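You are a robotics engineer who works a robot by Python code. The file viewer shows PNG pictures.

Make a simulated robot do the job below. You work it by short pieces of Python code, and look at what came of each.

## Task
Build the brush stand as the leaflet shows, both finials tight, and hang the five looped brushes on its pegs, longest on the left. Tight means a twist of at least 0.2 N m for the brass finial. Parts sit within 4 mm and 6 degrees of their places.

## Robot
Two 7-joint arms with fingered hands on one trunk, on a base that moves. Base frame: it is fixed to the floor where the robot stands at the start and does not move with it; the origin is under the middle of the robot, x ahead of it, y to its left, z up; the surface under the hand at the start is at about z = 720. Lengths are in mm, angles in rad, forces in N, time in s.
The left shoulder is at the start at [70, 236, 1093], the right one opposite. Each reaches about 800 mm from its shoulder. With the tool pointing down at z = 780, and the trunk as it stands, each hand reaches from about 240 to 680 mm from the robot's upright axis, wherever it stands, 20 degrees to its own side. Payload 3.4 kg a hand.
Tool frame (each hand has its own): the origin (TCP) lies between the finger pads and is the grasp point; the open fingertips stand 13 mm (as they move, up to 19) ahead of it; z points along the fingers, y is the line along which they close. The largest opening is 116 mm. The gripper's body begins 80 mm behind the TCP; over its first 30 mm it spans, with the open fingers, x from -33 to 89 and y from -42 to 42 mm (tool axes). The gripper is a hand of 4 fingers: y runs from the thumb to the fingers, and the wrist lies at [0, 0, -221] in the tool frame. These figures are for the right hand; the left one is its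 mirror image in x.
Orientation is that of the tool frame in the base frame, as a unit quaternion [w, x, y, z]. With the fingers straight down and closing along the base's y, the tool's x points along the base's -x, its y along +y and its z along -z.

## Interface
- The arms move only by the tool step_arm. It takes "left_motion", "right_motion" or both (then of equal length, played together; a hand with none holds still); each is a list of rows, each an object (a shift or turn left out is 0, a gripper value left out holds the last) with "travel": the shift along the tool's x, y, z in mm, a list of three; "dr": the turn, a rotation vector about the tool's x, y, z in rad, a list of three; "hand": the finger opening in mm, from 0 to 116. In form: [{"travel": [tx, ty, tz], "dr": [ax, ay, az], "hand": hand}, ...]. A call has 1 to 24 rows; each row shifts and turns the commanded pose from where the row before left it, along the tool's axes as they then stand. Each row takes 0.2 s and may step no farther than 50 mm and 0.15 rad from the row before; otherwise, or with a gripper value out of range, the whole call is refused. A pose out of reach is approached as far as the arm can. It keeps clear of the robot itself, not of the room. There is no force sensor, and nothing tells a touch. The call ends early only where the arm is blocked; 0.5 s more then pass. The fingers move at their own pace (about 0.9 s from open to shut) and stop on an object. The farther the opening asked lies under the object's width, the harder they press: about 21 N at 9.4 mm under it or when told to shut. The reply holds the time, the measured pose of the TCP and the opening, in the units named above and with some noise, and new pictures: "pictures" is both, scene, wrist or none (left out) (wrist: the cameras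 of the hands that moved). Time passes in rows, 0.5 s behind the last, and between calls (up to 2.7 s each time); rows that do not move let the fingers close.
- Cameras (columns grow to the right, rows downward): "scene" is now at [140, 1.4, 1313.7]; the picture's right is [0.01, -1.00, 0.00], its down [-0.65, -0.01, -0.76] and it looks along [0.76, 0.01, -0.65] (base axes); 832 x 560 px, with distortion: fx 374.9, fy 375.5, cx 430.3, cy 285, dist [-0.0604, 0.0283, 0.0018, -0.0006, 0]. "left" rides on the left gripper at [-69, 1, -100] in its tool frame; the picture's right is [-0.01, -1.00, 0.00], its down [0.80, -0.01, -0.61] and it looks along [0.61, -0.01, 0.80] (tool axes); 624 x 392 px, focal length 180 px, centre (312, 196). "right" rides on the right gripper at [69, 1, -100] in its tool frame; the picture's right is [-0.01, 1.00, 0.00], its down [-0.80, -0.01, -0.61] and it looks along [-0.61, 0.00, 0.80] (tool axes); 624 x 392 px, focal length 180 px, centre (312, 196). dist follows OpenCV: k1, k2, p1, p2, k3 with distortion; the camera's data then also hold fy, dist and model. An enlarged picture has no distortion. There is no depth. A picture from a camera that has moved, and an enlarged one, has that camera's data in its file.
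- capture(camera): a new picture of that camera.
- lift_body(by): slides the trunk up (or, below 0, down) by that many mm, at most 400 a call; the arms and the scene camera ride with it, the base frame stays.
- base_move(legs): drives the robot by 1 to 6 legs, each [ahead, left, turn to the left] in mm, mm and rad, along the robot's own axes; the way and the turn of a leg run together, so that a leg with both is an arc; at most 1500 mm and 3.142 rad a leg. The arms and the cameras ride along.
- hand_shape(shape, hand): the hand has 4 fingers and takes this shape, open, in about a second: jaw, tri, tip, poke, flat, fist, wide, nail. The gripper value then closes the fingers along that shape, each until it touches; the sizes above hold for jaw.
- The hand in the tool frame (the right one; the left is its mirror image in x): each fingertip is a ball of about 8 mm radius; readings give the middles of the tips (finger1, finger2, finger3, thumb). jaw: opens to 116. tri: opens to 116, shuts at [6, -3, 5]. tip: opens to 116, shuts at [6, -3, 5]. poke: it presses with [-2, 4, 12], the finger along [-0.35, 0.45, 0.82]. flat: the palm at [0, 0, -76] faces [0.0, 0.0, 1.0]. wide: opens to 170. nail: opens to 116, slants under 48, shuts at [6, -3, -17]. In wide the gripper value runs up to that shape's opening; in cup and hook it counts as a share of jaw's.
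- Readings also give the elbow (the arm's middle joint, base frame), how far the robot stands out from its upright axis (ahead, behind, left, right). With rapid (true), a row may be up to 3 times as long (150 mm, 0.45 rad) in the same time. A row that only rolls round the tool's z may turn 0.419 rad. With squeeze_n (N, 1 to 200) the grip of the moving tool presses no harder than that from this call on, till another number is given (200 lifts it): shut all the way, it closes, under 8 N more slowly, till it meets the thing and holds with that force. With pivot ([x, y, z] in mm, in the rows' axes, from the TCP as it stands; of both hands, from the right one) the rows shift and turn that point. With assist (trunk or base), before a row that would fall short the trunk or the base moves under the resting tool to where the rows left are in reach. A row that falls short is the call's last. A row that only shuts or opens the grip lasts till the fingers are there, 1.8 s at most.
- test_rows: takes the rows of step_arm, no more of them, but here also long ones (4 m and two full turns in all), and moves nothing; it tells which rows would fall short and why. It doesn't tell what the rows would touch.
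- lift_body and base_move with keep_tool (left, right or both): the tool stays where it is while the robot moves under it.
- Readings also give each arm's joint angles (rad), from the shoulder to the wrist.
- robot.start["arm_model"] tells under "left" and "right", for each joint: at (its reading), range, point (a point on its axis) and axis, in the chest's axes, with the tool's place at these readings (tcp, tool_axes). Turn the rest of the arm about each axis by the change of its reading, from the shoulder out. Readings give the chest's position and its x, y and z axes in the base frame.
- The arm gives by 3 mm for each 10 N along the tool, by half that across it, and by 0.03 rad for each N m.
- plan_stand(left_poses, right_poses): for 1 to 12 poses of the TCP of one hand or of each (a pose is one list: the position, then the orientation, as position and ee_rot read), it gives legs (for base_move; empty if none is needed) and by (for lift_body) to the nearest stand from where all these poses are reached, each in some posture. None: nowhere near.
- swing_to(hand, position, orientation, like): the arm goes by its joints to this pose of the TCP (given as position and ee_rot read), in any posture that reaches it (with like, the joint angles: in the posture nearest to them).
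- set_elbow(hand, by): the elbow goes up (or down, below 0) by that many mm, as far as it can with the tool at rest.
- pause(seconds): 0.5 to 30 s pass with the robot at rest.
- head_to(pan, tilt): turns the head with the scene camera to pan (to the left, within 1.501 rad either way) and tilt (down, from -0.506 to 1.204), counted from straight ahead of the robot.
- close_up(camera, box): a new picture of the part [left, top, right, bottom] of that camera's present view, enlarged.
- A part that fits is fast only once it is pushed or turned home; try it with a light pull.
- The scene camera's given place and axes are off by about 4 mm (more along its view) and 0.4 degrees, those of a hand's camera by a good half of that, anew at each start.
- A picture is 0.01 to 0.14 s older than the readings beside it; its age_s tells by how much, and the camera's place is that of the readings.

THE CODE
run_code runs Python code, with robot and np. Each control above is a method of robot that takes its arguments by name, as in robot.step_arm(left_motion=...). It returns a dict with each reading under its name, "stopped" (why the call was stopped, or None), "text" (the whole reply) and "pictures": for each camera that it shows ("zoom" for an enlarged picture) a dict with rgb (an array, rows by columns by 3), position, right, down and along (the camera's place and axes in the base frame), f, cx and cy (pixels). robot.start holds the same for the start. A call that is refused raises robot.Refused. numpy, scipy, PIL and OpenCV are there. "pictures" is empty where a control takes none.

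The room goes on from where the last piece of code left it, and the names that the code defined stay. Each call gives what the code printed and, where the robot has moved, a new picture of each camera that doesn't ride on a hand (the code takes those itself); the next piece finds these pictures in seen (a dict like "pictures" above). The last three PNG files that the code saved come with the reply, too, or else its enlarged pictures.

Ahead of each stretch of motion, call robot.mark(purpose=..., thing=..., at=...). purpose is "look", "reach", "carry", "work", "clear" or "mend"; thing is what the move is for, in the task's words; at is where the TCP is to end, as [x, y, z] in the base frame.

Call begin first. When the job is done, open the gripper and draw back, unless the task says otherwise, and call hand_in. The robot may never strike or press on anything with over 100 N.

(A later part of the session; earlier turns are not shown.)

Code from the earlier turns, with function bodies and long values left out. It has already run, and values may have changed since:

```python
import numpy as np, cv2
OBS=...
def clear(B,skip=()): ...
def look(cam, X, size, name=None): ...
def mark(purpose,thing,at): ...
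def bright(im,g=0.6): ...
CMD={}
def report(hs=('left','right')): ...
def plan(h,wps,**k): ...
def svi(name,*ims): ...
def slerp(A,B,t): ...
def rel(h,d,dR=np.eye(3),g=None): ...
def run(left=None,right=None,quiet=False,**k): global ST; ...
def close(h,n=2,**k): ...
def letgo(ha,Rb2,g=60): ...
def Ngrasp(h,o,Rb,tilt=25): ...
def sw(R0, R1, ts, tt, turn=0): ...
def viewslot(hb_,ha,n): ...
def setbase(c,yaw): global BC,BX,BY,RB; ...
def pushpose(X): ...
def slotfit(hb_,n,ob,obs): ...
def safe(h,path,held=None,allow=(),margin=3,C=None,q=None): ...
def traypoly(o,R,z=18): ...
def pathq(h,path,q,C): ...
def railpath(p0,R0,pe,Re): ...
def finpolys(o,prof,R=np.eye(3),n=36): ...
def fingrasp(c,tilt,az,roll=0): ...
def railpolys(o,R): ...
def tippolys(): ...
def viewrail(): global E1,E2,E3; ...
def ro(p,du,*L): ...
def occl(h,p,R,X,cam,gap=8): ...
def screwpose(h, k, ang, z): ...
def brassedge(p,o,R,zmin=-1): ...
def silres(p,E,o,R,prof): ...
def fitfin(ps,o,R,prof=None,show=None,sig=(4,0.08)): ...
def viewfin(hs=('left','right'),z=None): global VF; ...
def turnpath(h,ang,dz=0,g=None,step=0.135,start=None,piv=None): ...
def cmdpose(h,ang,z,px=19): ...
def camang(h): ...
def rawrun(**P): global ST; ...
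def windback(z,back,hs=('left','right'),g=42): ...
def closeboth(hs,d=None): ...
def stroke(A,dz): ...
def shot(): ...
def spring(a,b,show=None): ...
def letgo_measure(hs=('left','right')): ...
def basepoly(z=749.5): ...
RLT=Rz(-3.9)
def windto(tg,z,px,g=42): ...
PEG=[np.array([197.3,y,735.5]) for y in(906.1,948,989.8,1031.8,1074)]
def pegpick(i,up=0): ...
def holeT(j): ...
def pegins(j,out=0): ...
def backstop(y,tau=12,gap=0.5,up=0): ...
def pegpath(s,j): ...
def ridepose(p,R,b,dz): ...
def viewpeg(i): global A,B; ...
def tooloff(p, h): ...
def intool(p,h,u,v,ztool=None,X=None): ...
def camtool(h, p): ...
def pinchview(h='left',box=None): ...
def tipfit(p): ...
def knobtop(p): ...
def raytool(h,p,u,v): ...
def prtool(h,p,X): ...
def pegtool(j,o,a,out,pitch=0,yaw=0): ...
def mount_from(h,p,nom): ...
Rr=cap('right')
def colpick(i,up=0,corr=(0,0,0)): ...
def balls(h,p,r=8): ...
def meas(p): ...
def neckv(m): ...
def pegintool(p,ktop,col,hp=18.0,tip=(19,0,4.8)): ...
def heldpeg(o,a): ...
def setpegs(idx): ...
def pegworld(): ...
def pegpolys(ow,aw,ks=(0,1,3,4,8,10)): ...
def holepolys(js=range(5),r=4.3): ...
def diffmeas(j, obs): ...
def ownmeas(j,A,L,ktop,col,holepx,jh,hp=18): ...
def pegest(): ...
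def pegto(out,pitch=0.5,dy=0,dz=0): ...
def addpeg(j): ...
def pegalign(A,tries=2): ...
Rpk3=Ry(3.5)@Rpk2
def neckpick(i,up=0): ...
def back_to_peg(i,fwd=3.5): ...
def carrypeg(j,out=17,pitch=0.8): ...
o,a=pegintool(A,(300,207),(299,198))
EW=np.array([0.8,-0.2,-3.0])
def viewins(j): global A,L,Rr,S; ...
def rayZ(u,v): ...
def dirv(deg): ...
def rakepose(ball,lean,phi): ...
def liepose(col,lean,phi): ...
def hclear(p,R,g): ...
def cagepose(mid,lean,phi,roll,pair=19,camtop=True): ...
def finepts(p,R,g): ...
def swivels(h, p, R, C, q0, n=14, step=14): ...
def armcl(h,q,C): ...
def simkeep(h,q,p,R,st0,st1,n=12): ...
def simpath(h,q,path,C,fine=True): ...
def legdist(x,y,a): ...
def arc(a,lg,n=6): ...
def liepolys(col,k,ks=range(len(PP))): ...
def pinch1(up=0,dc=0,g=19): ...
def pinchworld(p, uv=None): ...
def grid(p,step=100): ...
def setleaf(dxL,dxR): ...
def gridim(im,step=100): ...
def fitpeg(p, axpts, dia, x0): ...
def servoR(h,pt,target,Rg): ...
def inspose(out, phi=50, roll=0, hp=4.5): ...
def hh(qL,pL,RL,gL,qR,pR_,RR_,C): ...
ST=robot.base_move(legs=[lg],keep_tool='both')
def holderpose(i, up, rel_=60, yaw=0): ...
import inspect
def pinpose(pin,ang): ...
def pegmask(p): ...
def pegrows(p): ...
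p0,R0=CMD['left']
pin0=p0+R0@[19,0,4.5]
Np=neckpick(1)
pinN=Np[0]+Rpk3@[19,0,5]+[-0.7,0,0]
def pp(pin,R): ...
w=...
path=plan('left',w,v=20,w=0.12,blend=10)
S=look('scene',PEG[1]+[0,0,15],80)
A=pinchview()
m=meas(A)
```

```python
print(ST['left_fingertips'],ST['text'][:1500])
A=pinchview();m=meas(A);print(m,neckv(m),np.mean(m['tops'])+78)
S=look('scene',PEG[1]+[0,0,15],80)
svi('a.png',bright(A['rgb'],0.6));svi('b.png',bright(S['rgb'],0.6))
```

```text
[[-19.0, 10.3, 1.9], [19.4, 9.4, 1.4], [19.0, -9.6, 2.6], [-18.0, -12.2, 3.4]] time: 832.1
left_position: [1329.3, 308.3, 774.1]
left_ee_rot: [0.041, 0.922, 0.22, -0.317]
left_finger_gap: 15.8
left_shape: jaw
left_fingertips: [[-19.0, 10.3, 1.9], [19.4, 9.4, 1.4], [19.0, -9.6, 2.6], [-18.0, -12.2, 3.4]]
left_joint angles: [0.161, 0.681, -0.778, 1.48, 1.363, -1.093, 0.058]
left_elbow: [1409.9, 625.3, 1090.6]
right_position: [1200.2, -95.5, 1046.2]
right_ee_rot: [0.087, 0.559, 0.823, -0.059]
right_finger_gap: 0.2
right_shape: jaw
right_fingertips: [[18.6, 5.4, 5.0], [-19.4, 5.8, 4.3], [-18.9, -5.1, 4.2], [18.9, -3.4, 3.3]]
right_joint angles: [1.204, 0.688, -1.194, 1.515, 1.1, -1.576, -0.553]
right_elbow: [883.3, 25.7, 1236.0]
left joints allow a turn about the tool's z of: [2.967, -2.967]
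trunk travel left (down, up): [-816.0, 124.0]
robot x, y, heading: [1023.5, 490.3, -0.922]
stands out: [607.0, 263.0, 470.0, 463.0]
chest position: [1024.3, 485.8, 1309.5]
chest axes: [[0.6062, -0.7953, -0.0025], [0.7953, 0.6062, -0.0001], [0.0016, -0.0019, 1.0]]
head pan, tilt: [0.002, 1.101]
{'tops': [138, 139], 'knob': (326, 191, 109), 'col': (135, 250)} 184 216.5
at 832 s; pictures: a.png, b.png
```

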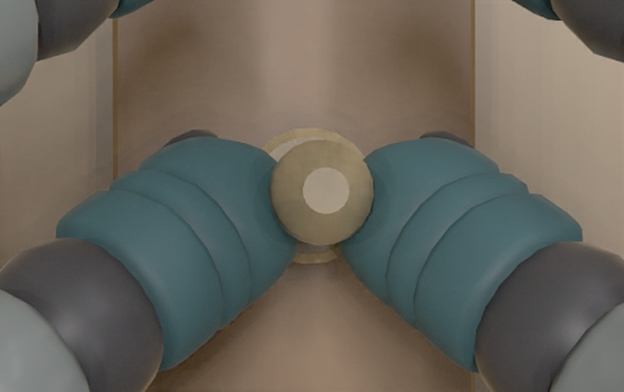

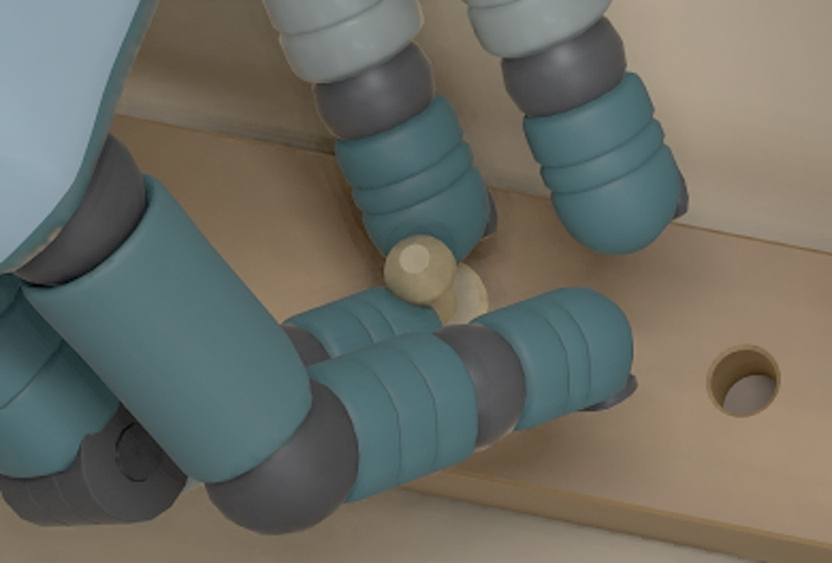

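```python
mark('mend','last peg',CMD['left'][0])
run(left=[rel('left',[0,0,0],g=19)]*2,quiet=True)
A=pinchview();m=meas(A);print(m,neckv(m),np.mean(m['tops'])+78);report(['left']);print(ST['left_fingertips'])
S=look('scene',PEG[1]+[0,0,15],80)
svi('a.png',bright(A['rgb'],0.6));svi('b.png',bright(S['rgb'],0.6))
```

```text
{'tops': [124, 126], 'knob': (327, 204, 121), 'col': (135, 225)} 197 203.0
left at [198.  934.5 774. ] off cmd [-1.4 -0.  -0.2] mrad [-2.   2.8 -1.9] gap 17.9 q [0.16, 0.68, -0.78, 1.48, 1.36, -1.09, 0.06] elbow [ -52.6 1144.7 1090.6]
[[-18.8, 17.0, 4.7], [18.7, 17.6, 4.5], [19.1, -16.8, 4.6], [-18.1, -18.6, 4.9]]
at 833 s; pictures: scene, a.png, b.png
```

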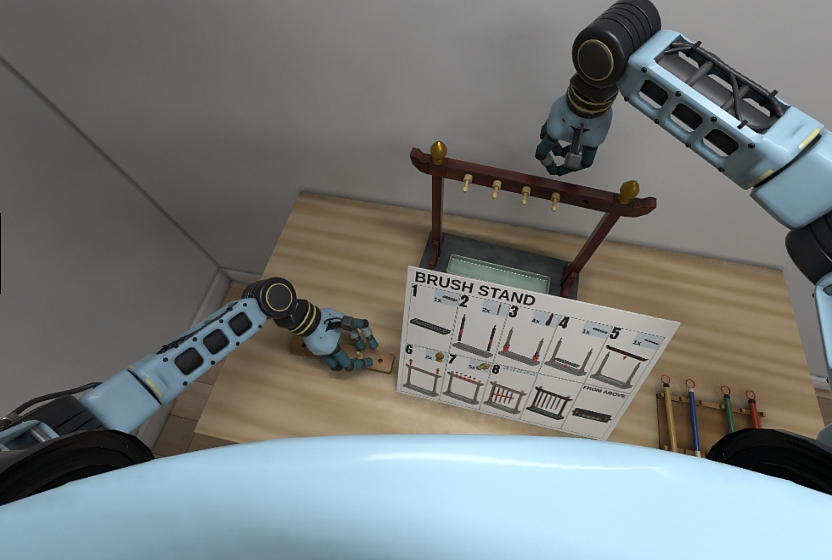

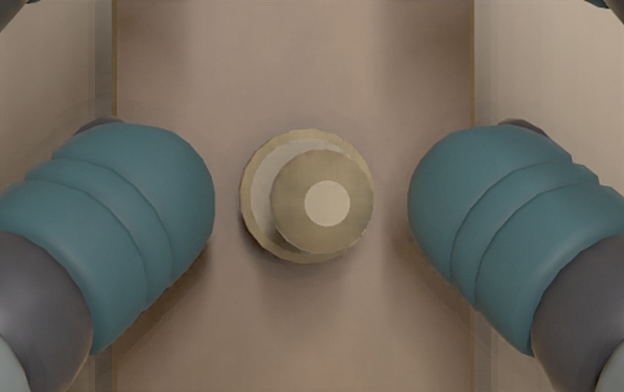

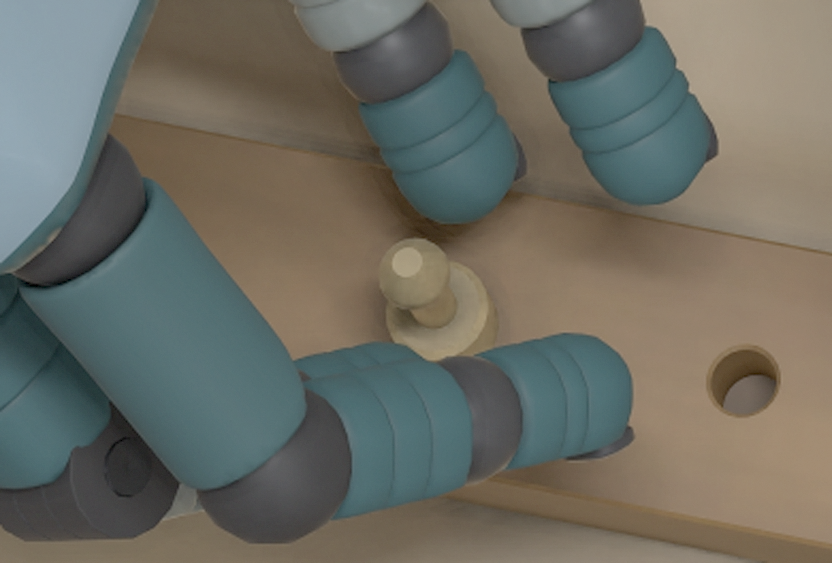

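```python
run(left=[rel('left',[0,-0.7,0])],quiet=True)
A=pinchview();m=meas(A);print(m,neckv(m),np.mean(m['tops'])+78);report(['left'])
tv=np.mean(m['tops'])+78
if abs(neckv(m)-tv)<=3.5:
    mark('reach','last peg',CMD['left'][0])
    close('left',squeeze_n=6)
    A=pinchview();m=meas(A);print(m,neckv(m),np.mean(m['tops'])+78,ST['left_fingertips'])
svi('a.png',bright(A['rgb'],0.6))
```

```text
{'tops': [123, 126], 'knob': (328, 211, 121), 'col': (143, 232)} 204 202.5
left at [196.2 933.9 773.1] off cmd [-3.2  0.1 -1.1] mrad [-2.   2.8 -1.9] gap 18.6 q [0.16, 0.68, -0.78, 1.48, 1.36, -1.09, 0.06] elbow [ -52.6 1144.7 1090.6]
left at [196.1 933.9 772.6] off cmd [-3.4  0.1 -1.6] mrad [-2.4  0.9 -1.3] gap 0.0 q [0.16, 0.68, -0.78, 1.48, 1.36, -1.09, 0.06] elbow [ -52.6 1144.7 1090.6]
{'tops': [124, 124], 'knob': (317, 218, 119), 'col': (147, 241)} 211 202.0 [[-19.3, 6.1, 3.8], [19.0, 8.9, 4.8], [19.2, -8.9, 5.5], [-18.1, -6.3, 3.9]]
at 836 s; pictures: scene, a.png
```

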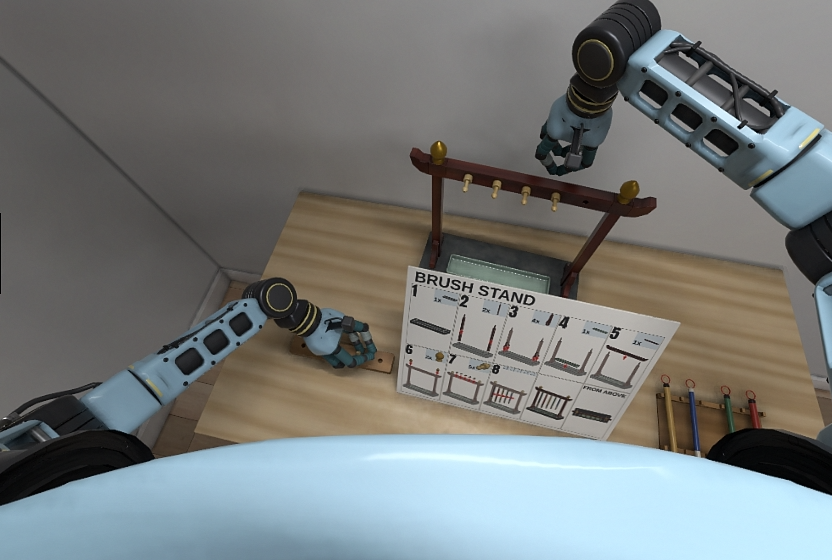

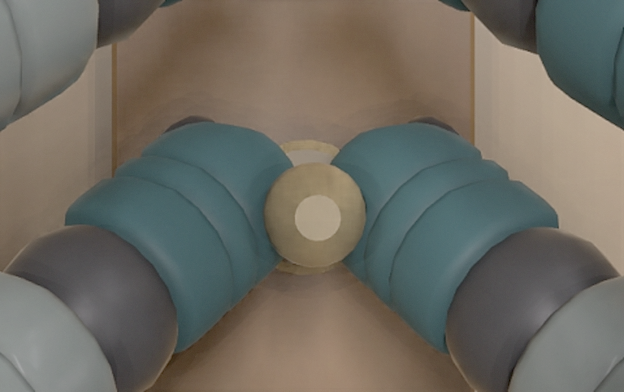

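```python
import glob,os
from PIL import Image
fs=sorted(glob.glob('*_zoom.png')+glob.glob('**/*_zoom.png',recursive=True),key=lambda s:int(os.path.basename(s).split('_')[0]))
print(os.getcwd(),len(fs),fs[-3:])
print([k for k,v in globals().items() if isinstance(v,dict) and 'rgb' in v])
A=pinchview();m=meas(A);print(m,neckv(m),np.mean(m['tops'])+78)
```

```text
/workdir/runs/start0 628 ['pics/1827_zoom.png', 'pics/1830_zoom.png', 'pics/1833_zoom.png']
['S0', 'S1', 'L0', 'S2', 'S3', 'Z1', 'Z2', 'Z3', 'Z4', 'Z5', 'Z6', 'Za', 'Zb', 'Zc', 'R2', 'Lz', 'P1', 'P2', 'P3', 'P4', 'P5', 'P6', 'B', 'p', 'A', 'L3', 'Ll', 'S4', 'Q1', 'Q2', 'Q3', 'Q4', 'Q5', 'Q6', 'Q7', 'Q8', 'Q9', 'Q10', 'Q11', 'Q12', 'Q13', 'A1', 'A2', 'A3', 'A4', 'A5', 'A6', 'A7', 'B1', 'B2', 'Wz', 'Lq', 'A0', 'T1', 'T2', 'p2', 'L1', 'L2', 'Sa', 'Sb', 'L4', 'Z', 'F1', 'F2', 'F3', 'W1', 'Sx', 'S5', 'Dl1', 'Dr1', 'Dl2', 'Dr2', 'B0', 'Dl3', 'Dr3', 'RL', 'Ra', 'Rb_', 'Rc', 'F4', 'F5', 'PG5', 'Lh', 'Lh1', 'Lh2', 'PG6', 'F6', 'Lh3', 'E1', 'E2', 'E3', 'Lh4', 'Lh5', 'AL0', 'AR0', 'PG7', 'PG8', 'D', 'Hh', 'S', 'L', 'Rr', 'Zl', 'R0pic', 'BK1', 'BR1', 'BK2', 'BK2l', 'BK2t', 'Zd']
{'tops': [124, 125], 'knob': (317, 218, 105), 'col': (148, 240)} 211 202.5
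at 836 s; pictures: 1835_zoom.png
```

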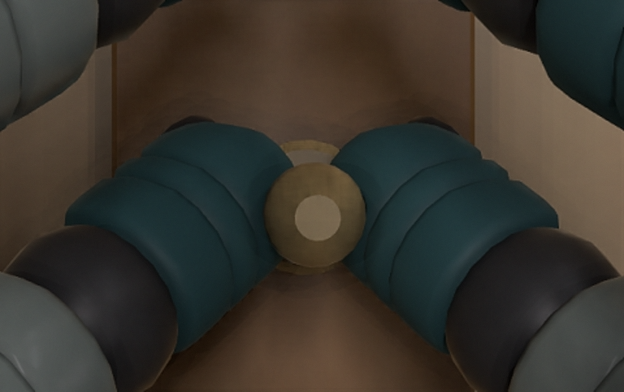

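```python
out=[]
for f in sorted(set(fs),key=lambda s:int(os.path.basename(s).split('_')[0])):
    im=np.array(Image.open(f).convert('RGB'))
    if im.shape[:2]!=(392,624): continue
    try: m=meas({'rgb':im})
    except Exception: continue
    if 105<min(m['tops']) and max(m['tops'])<150 and 280<m['knob'][0]<345 and 170<m['knob'][1]<260 and m['knob'][2]>40:
        out.append((f,m));print(os.path.basename(f),m['tops'],m['knob'],'off',round(neckv(m)-np.mean(m['tops'])-78,1))
```

```text
1290_zoom.png [132, 133] (334, 208, 138) off -9.5
1315_zoom.png [125, 128] (332, 216, 133) off 4.5
1322_zoom.png [135, 135] (339, 226, 142) off 6.0
1327_zoom.png [135, 137] (316, 191, 127) off -30.0
1332_zoom.png [132, 132] (320, 187, 125) off -30.0
1333_zoom.png [130, 132] (316, 187, 126) off -29.0
1374_zoom.png [131, 132] (343, 228, 108) off 11.5
1379_zoom.png [127, 131] (321, 222, 96) off 8.0
1384_zoom.png [123, 126] (320, 215, 100) off 5.5
1388_zoom.png [123, 126] (312, 216, 95) off 6.5
1390_zoom.png [123, 126] (312, 216, 92) off 6.5
1392_zoom.png [123, 126] (312, 216, 94) off 6.5
1395_zoom.png [121, 127] (306, 226, 100) off 17.0
1400_zoom.png [127, 129] (312, 209, 103) off -4.0
1405_zoom.png [123, 126] (314, 213, 97) off 3.5
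1407_zoom.png [123, 126] (315, 229, 92) off 19.5
1410_zoom.png [124, 125] (314, 239, 94) off 29.5
1412_zoom.png [124, 125] (314, 241, 89) off 31.5
1414_zoom.png [124, 125] (314, 241, 92) off 31.5
1417_zoom.png [124, 126] (306, 219, 101) off 9.0
1419_zoom.png [124, 126] (303, 212, 97) off 2.0
1422_zoom.png [124, 124] (309, 208, 110) off -1.0
1424_zoom.png [124, 124] (309, 208, 104) off -1.0
1426_zoom.png [124, 124] (309, 208, 99) off -1.0
1431_zoom.png [123, 123] (282, 189, 108) off -19.0
1434_zoom.png [123, 124] (284, 188, 134) off -20.5
1443_zoom.png [123, 124] (286, 186, 138) off -22.5
1452_zoom.png [123, 125] (285, 186, 125) off -23.0
1462_zoom.png [124, 125] (285, 188, 127) off -21.5
1471_zoom.png [124, 125] (282, 191, 137) off -18.5
1480_zoom.png [124, 125] (289, 186, 119) off -23.5
1490_zoom.png [125, 129] (294, 204, 97) off -8.0
1495_zoom.png [127, 129] (315, 209, 98) off -4.0
1497_zoom.png [128, 126] (309, 208, 108) off -4.0
1574_zoom.png [124, 128] (320, 211, 108) off 0.0
1579_zoom.png [125, 127] (315, 211, 110) off 0.0
1629_zoom.png [124, 129] (318, 208, 98) off -3.5
1635_zoom.png [127, 128] (327, 219, 105) off 6.5
1638_zoom.png [126, 128] (323, 218, 100) off 6.0
1640_zoom.png [126, 128] (329, 206, 103) off -6.0
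1642_zoom.png [126, 128] (328, 207, 98) off -5.0
1645_zoom.png [126, 128] (329, 210, 105) off -2.0
1647_zoom.png [125, 127] (300, 207, 117) off -4.0
1814_zoom.png [123, 128] (302, 207, 118) off -3.5
1819_zoom.png [138, 138] (326, 191, 121) off -32.0
1821_zoom.png [138, 139] (326, 191, 109) off -32.5
1825_zoom.png [124, 126] (327, 204, 121) off -6.0
1830_zoom.png [123, 126] (328, 211, 121) off 1.5
1833_zoom.png [124, 124] (317, 218, 119) off 9.0
at 836 s; pictures: none, as the robot has not moved
```

```python
mark('mend','last peg',CMD['left'][0])
run(left=[rel('left',[0,0.0,0],g=16),rel('left',[0,0.9,0],g=16)],quiet=True)
A=pinchview();m=meas(A);print(m,neckv(m)-np.mean(m['tops'])-78);report(['left']);print(ST['left_fingertips'])
svi('a.png',bright(A['rgb'],0.6))
```

```text
{'tops': [124, 127], 'knob': (323, 208, 124), 'col': (139, 229)} -2.5
left at [196.6 936.6 773.1] off cmd [-2.8  1.9 -1.1] mrad [-2.   2.8 -1.9] gap 16.3 q [0.16, 0.68, -0.78, 1.48, 1.36, -1.09, 0.06] elbow [ -54.3 1146.  1087.8]
[[-19.0, 16.0, 4.8], [19.1, 16.7, 5.3], [19.3, -16.7, 4.5], [-18.1, -16.0, 5.2]]
at 837 s; pictures: scene, a.png
```

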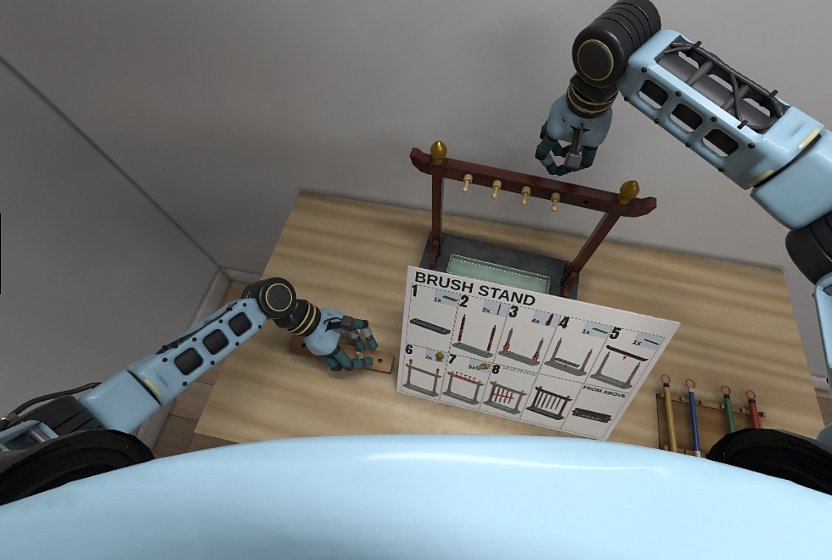

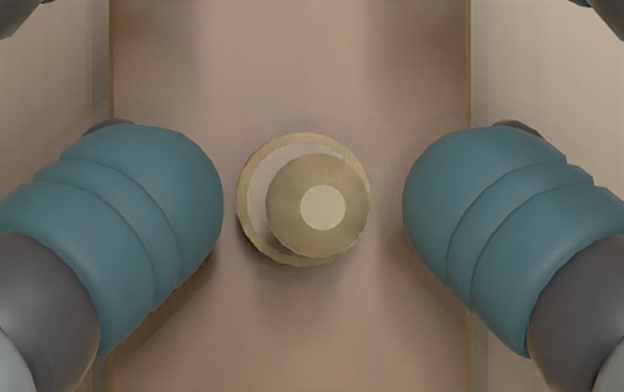

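```python
mark('reach','last peg',CMD['left'][0])
close('left',squeeze_n=6)
A=pinchview();m=meas(A);print(m,neckv(m)-np.mean(m['tops'])-78,ST['left_fingertips'])
svi('a.png',bright(A['rgb'],0.6))
```

```text
left at [196.6 936.7 773.1] off cmd [-2.8  2.  -1.1] mrad [-2.4  0.9 -1.3] gap 0.1 q [0.16, 0.68, -0.78, 1.48, 1.36, -1.09, 0.06] elbow [ -54.3 1146.  1087.8]
{'tops': [126, 127], 'knob': (318, 202, 114), 'col': (136, 225)} -9.5 [[-18.8, 5.9, 4.4], [19.1, 9.3, 3.9], [18.8, -9.1, 5.7], [-17.6, -5.2, 3.5]]
at 839 s; pictures: scene, a.png
```

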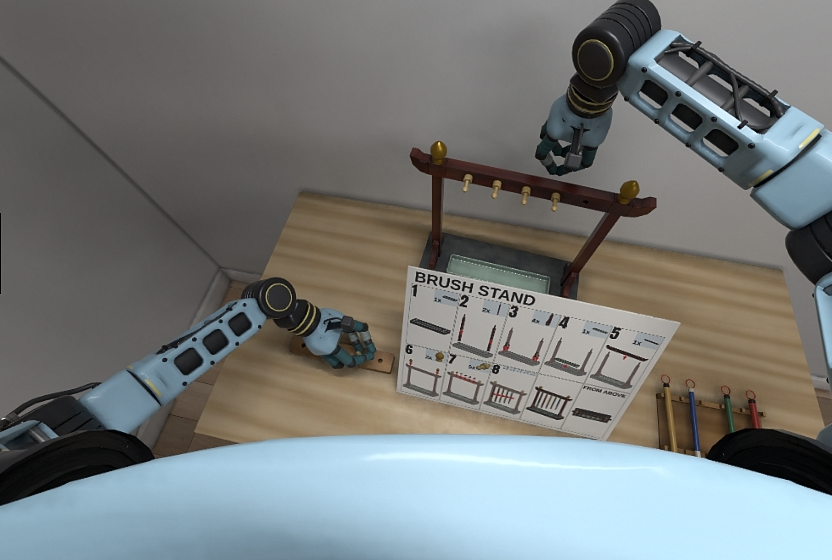

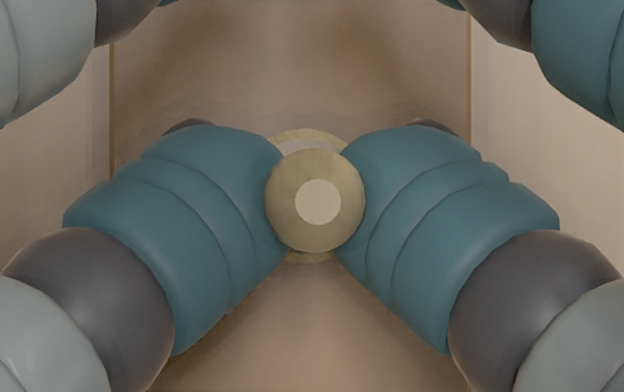

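```python
mark('carry','last peg',CMD['left'][0]+[0,0,3])
run(left=[rel('left',[0,0,3])],quiet=True)
ims=[]
for k in range(3):
    A=pinchview();m=meas(A);print(m,neckv(m)-np.mean(m['tops'])-78);ims.append(bright(A['rgb'],0.6)[80:330,160:460])
    if k<2: ST=robot.pause(seconds=2)
svi('a.png',*ims)
```

```text
{'tops': [126, 127], 'knob': (315, 203, 116), 'col': (136, 226)} -8.5
{'tops': [126, 127], 'knob': (315, 203, 116), 'col': (136, 226)} -8.5
{'tops': [126, 127], 'knob': (315, 203, 111), 'col': (136, 226)} -8.5
at 844 s; pictures: scene, a.png
```

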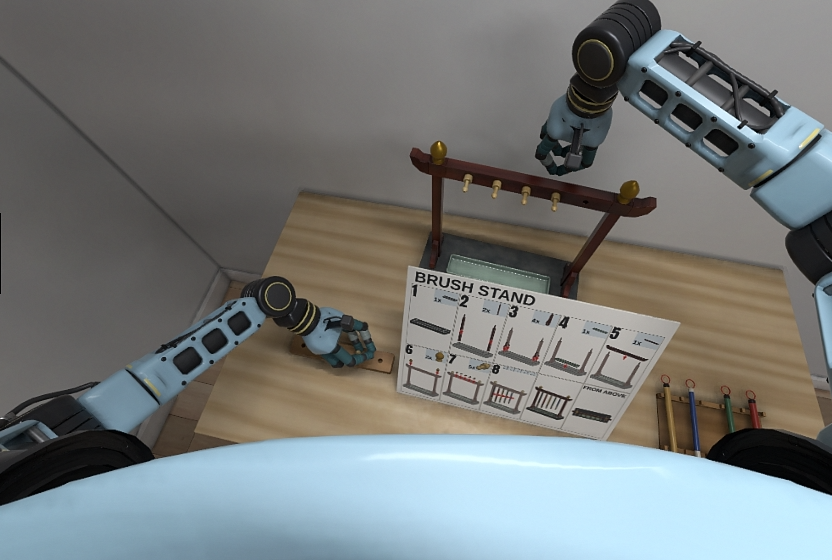

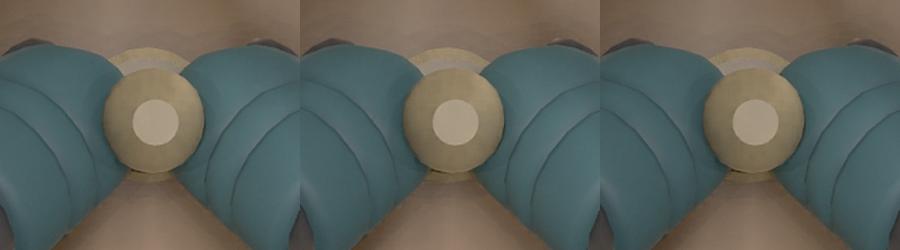

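```python
o,a=pegintool(A,(315,203),(307,195));print(o,np.round(a,3))
PEGH=heldpeg(o,a);JH=4
OBS.pop('peg1',None)
CMD_b=CMD['left']
path=carrypeg(4,pitch=2.8)
q=safe('left',path,held=PEGH,allow=('hand-table','held-holder','hand-holder','held-table'),margin=2)
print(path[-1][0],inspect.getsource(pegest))
rp=plan('right',[(*backstop(-60,gap=12,up=5),0),(*backstop(-70,gap=6,up=1),0)],v=10,w=0.05)
qr=safe('right',rp,margin=1,allow=('hand-railon',))
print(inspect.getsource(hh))
```

```text
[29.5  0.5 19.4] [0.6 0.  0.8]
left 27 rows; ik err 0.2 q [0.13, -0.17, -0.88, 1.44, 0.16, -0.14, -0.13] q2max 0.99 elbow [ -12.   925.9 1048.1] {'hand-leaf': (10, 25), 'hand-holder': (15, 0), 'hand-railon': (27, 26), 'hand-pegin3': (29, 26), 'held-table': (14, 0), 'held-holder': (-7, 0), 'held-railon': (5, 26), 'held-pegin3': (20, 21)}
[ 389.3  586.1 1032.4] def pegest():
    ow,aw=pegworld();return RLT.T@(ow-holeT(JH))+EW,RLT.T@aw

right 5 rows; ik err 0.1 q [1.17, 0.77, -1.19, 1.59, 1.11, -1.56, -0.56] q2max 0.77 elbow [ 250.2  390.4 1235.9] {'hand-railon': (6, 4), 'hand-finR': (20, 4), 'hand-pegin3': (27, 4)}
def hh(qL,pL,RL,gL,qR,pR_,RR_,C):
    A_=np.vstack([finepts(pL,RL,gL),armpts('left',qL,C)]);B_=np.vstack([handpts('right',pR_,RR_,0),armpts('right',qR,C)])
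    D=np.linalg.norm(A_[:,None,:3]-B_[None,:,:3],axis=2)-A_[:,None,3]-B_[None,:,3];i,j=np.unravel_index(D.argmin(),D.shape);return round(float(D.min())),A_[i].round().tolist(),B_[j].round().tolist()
at 844 s; pictures: none, as the robot has not moved
```

```python
rp=plan('right',[(*backstop(-60,gap=12,up=5),0),(*backstop(-70,gap=5,up=1),0),(*backstop(-70,gap=1.8),0)],v=6,w=0.05,blend=4)
qr=safe('right',rp,margin=1,allow=('hand-railon',))
mark('carry','last peg',path[-1][0])
run(left=path,right=rp,squeeze_n=6)
viewins(4)
```

```text
right 7 rows; ik err 0.1 q [1.16, 0.78, -1.19, 1.61, 1.11, -1.56, -0.55] q2max 0.78 elbow [ 248.8  388.3 1235.3] {'hand-tipR': (33, 6), 'hand-railon': (2, 6), 'hand-finR': (19, 6), 'hand-pegin3': (23, 6)}
left at [ 387.   586.5 1032.6] off cmd [-2.3  0.3  0.2] mrad [-1.4  2.8  1.7] gap 0.1 q [0.18, -0.11, -0.96, 1.47, -0.27, -0.15, 0.39] elbow [  -2.   941.2 1044.3]
right at [ 491.5  618.  1038.8] off cmd [ 0.   0.9 -0.7] mrad [ 0.6  1.5 -1.8] gap 0.2 q [1.16, 0.79, -1.18, 1.63, 1.1, -1.56, -0.54] elbow [ 246.4  388.5 1232.4]
collar - hole (rail axes) [-19.3   0.    1.1] axis [0.999, 0.002, -0.052] [[-18.8, 5.9, 4.4], [19.2, 8.0, 3.8], [18.9, -9.4, 3.9], [-17.6, -5.2, 3.5]]
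at 852 s; pictures: scene, a.png, b.png
```

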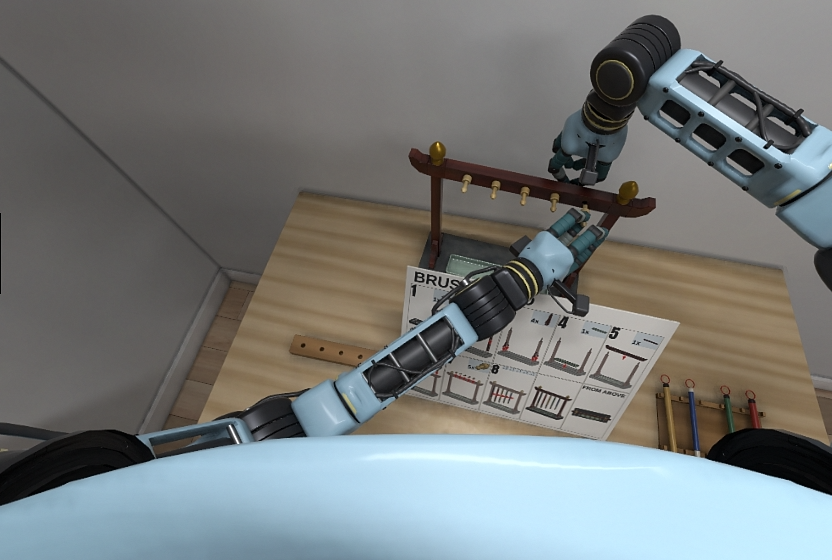

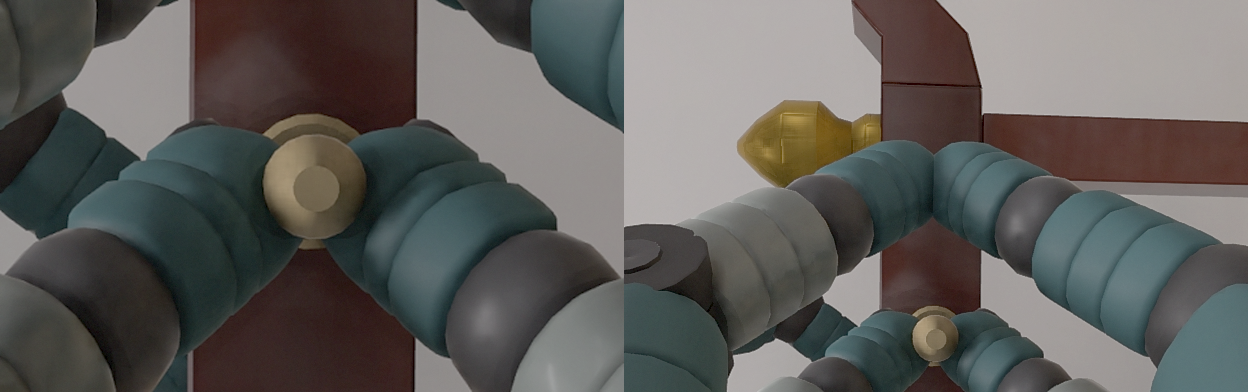

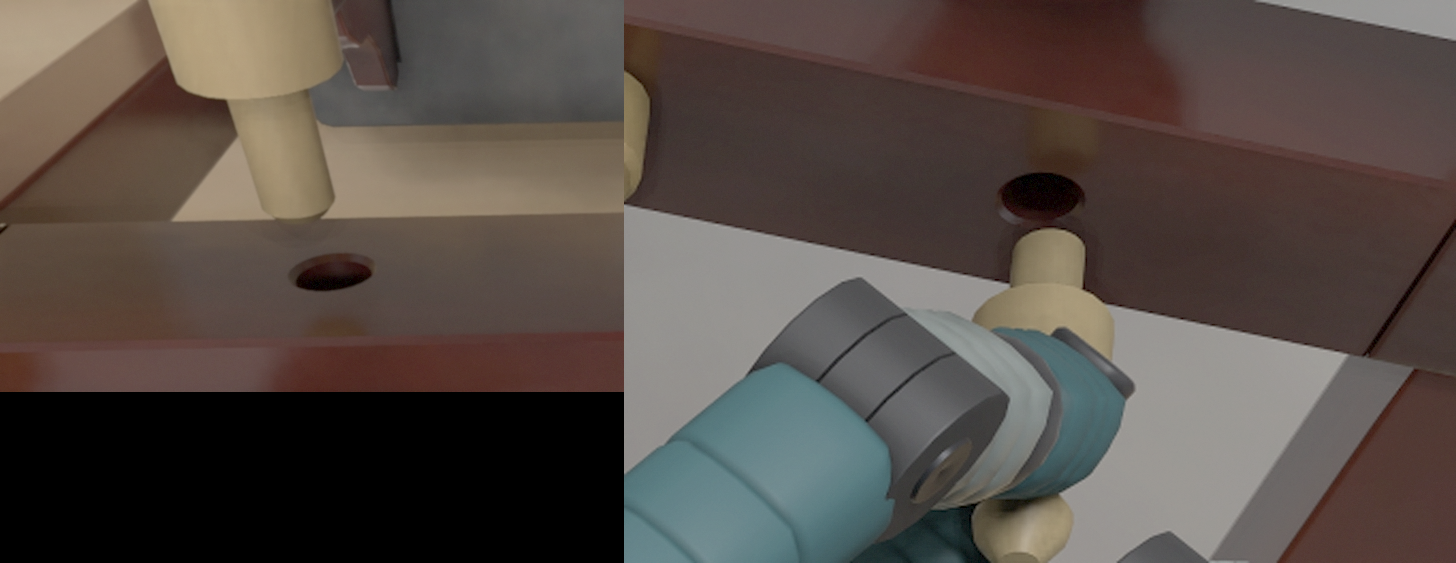

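```python
d,res=diffmeas(4,[(Rr,(332,273),(297,204)),(S,(418,200),(424,249))]);print(d,res)
o,a=pegintool(A,(316,189),(312,181));print(o,np.round(a,3),pegest())
# vertical from the hand camera: rail edges at u=195 and 416
```

```text
[-7.  -1.2  0.8] [ 0.3 -0.1  0.3  0. ]
[28.3 -0.2 20.4] [0.6 0.  0.8] (array([-19.3,  -1.5,   0.4]), array([ 1. , -0. , -0.1]))
at 852 s; pictures: none, as the robot has not moved
```

```python
mark('carry','last peg',CMD['left'][0]+RLT@[6,1.2,-0.3])
run(left=[rel('left',RLT@[3,1.2,-0.3]),rel('left',RLT@[5.8,1.2,-0.3])],squeeze_n=6)
viewins(4)
```

```text
left at [ 394.   587.2 1031.9] off cmd [-1.2  0.3 -0.2] mrad [-1.8 -0.3  0.3] gap 0.1 q [0.2, -0.11, -0.96, 1.45, -0.26, -0.14, 0.39] elbow [   0.6  943.7 1045.9]
collar - hole (rail axes) [-12.4  -0.4  -0.2] axis [0.998, -0.01, -0.066] [[-18.8, 5.9, 4.4], [19.2, 8.0, 3.8], [18.9, -9.4, 3.9], [-17.6, -5.2, 3.5]]
at 852 s; pictures: scene, a.png, b.png
```

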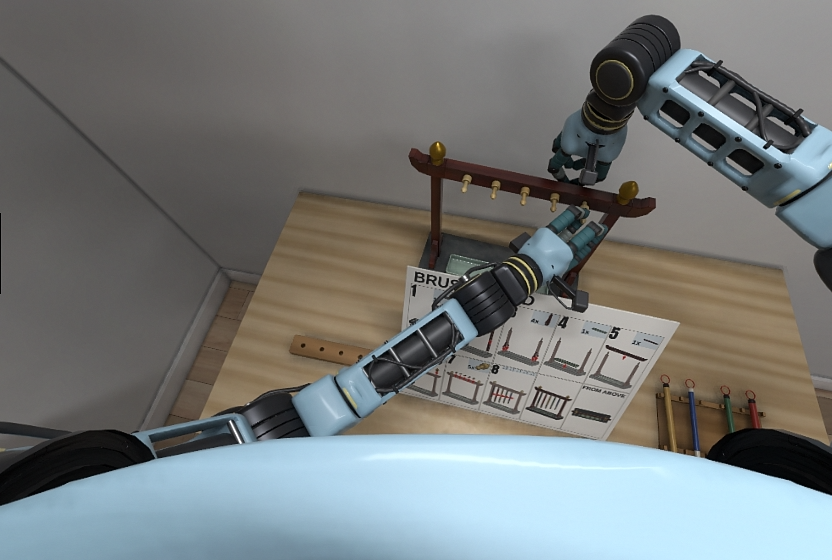

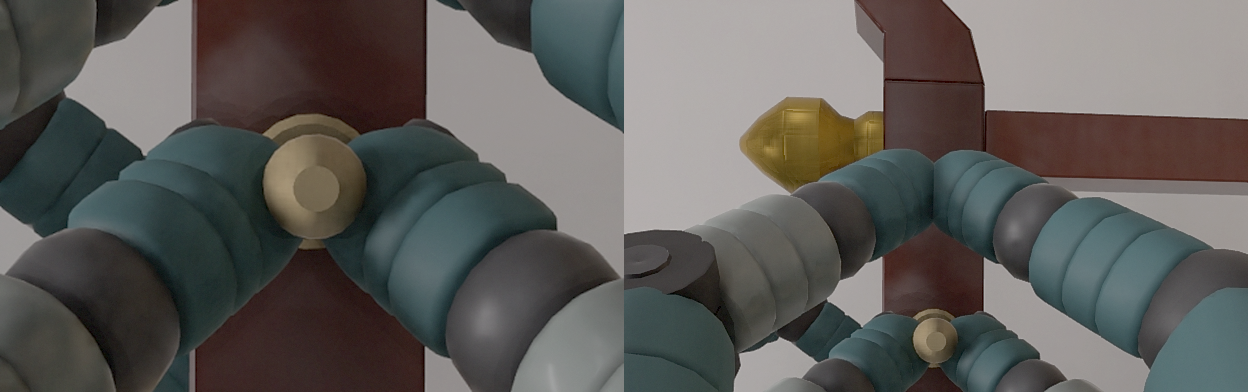

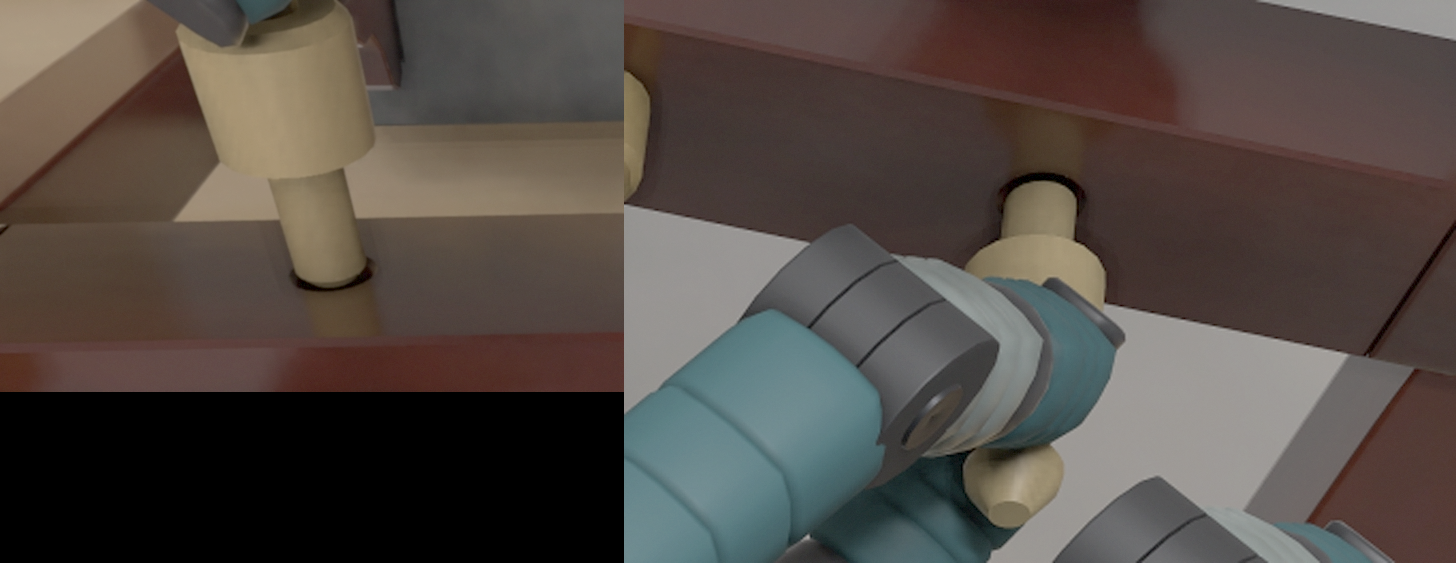

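```python
mark('work','last peg',CMD['left'][0]+RLT@[7,0,-0.6])
run(left=[rel('left',RLT@[x,0,-0.6*x/7]) for x in(2.5,5,7)],squeeze_n=6)
viewins(4);report(['right'])
```

```text
left at [ 399.   587.7 1031.7] off cmd [-3.1  1.2  0.2] mrad [-1.8 -0.3  0.3] gap 0.2 q [0.22, -0.12, -0.96, 1.42, -0.25, -0.13, 0.4] elbow [   8.1  940.1 1049.9]
collar - hole (rail axes) [-7.4  0.4 -0.4] axis [0.998, -0.01, -0.066] [[-18.8, 5.9, 4.4], [19.2, 8.0, 3.8], [18.8, -8.7, 4.0], [-17.6, -5.2, 3.5]]
right at [ 492.1  618.  1038.8] off cmd [ 0.6  1.  -0.7] mrad [ 0.6  1.5 -1.8] gap 0.2 q [1.16, 0.78, -1.18, 1.62, 1.1, -1.56, -0.54] elbow [ 247.8  389.6 1232.2]
at 854 s; pictures: scene, a.png, b.png
```

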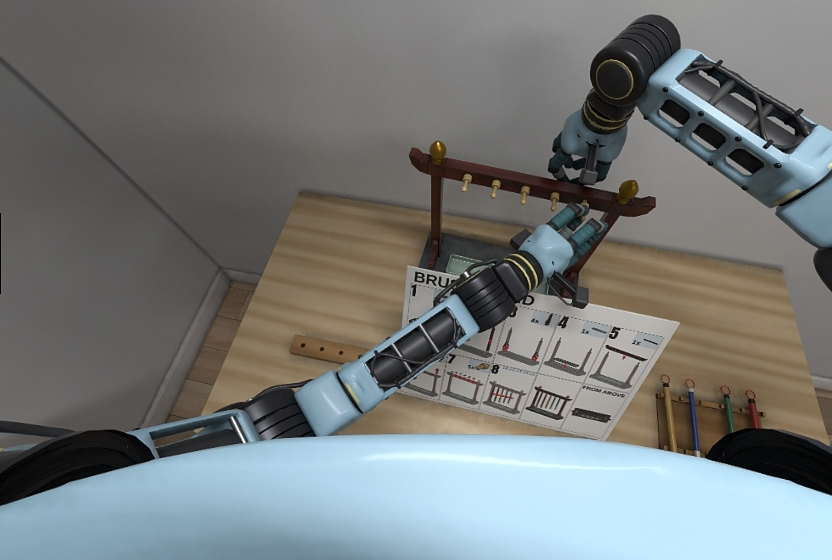

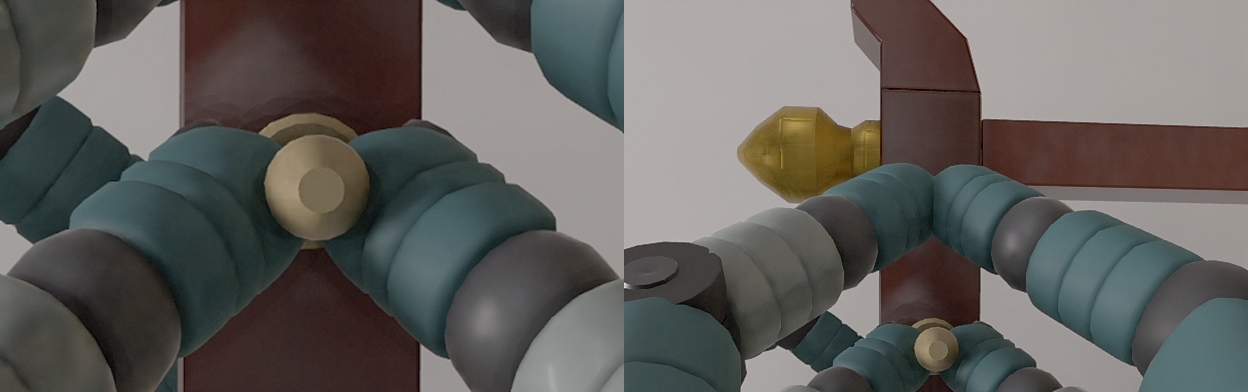

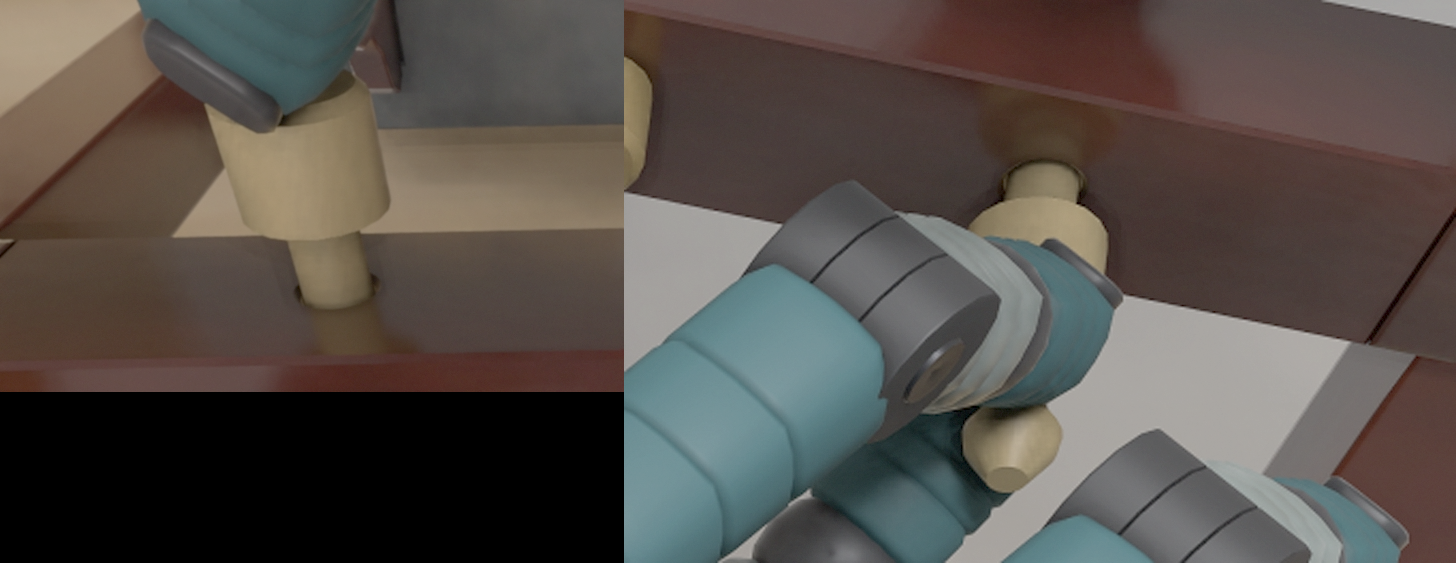

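```python
mark('work','last peg',CMD['left'][0]+RLT@[9,-1.4,-0.6])
run(left=[rel('left',RLT@np.array([9,-1.4,-0.6])*u) for u in(0.25,0.5,0.75,1)],squeeze_n=8)
viewins(4);report(['right'])
```

```text
left at [ 407.9  587.  1030. ] off cmd [-3.1  2.6 -0.9] mrad [-1.7 -0.3  3.1] gap 0.3 q [0.28, -0.11, -1.0, 1.38, -0.5, -0.14, 0.71] elbow [  22.3  946.4 1053.1]
collar - hole (rail axes) [ 1.5  0.5 -2.1] axis [0.998, -0.007, -0.066] [[-18.8, 5.9, 4.4], [18.7, 6.8, 2.9], [18.8, -8.7, 4.0], [-17.6, -5.2, 3.5]]
right at [ 492.4  618.8 1037.7] off cmd [ 0.8  1.7 -1.8] mrad [ 0.6  1.5 -1.8] gap 0.2 q [1.16, 0.78, -1.18, 1.62, 1.1, -1.56, -0.54] elbow [ 247.8  389.6 1232.2]
at 856 s; pictures: scene, a.png, b.png
```

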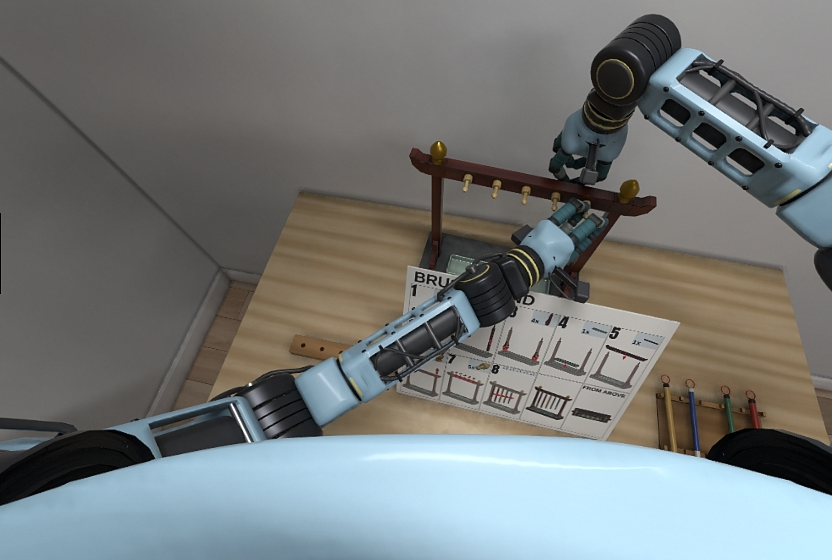

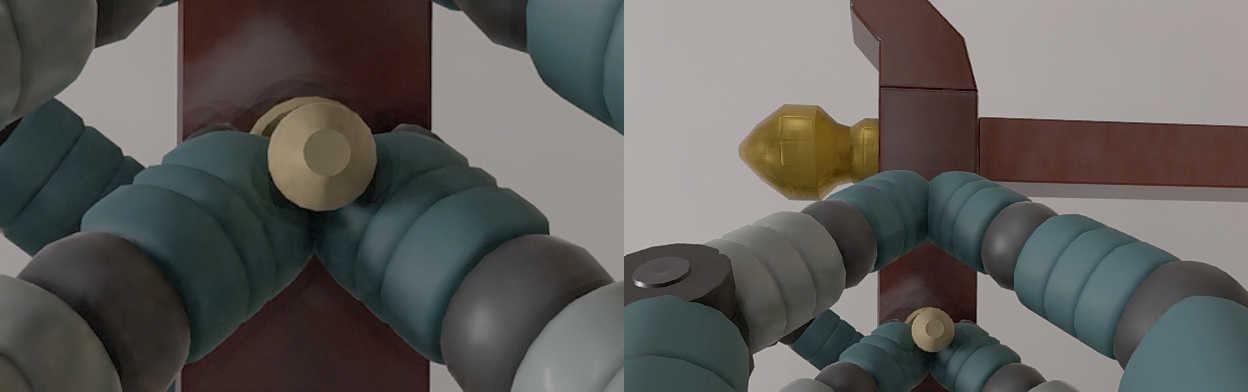

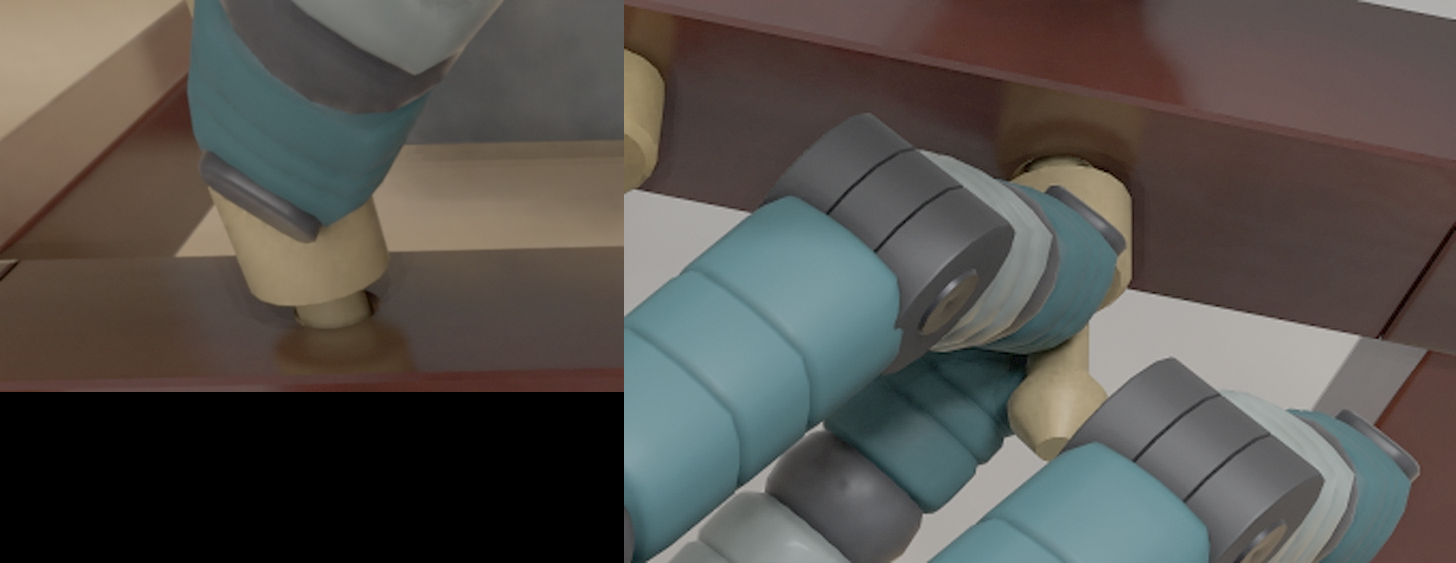

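```python
mark('mend','last peg',CMD['left'][0]+RLT@[-7,-1.5,0])
run(left=[rel('left',RLT@[-2,0,0],g=16),rel('left',RLT@[-5,-1,0],g=16),rel('left',RLT@[-7,-1.5,0],g=16)])
viewins(4);m=meas(A);print(m,neckv(m)-np.mean(m['tops'])-78)
```

```text
left at [ 402.8  583.1 1029.8] off cmd [-1.2 -0.4 -1.1] mrad [-0.6 -1.1  1.7] gap 16.7 q [0.26, -0.11, -1.0, 1.4, -0.5, -0.14, 0.71] elbow [  16.9  944.1 1054.1]
collar - hole (rail axes) [-3.3 -3.8 -2.2] axis [0.998, -0.008, -0.066] [[-19.2, 15.7, 5.1], [19.0, 16.5, 3.9], [18.5, -15.9, 3.6], [-18.0, -15.8, 4.8]]
{'tops': [126, 129], 'knob': (285, 188, 97), 'col': (160, 219)} -24.5
at 857 s; pictures: scene, a.png, b.png
```

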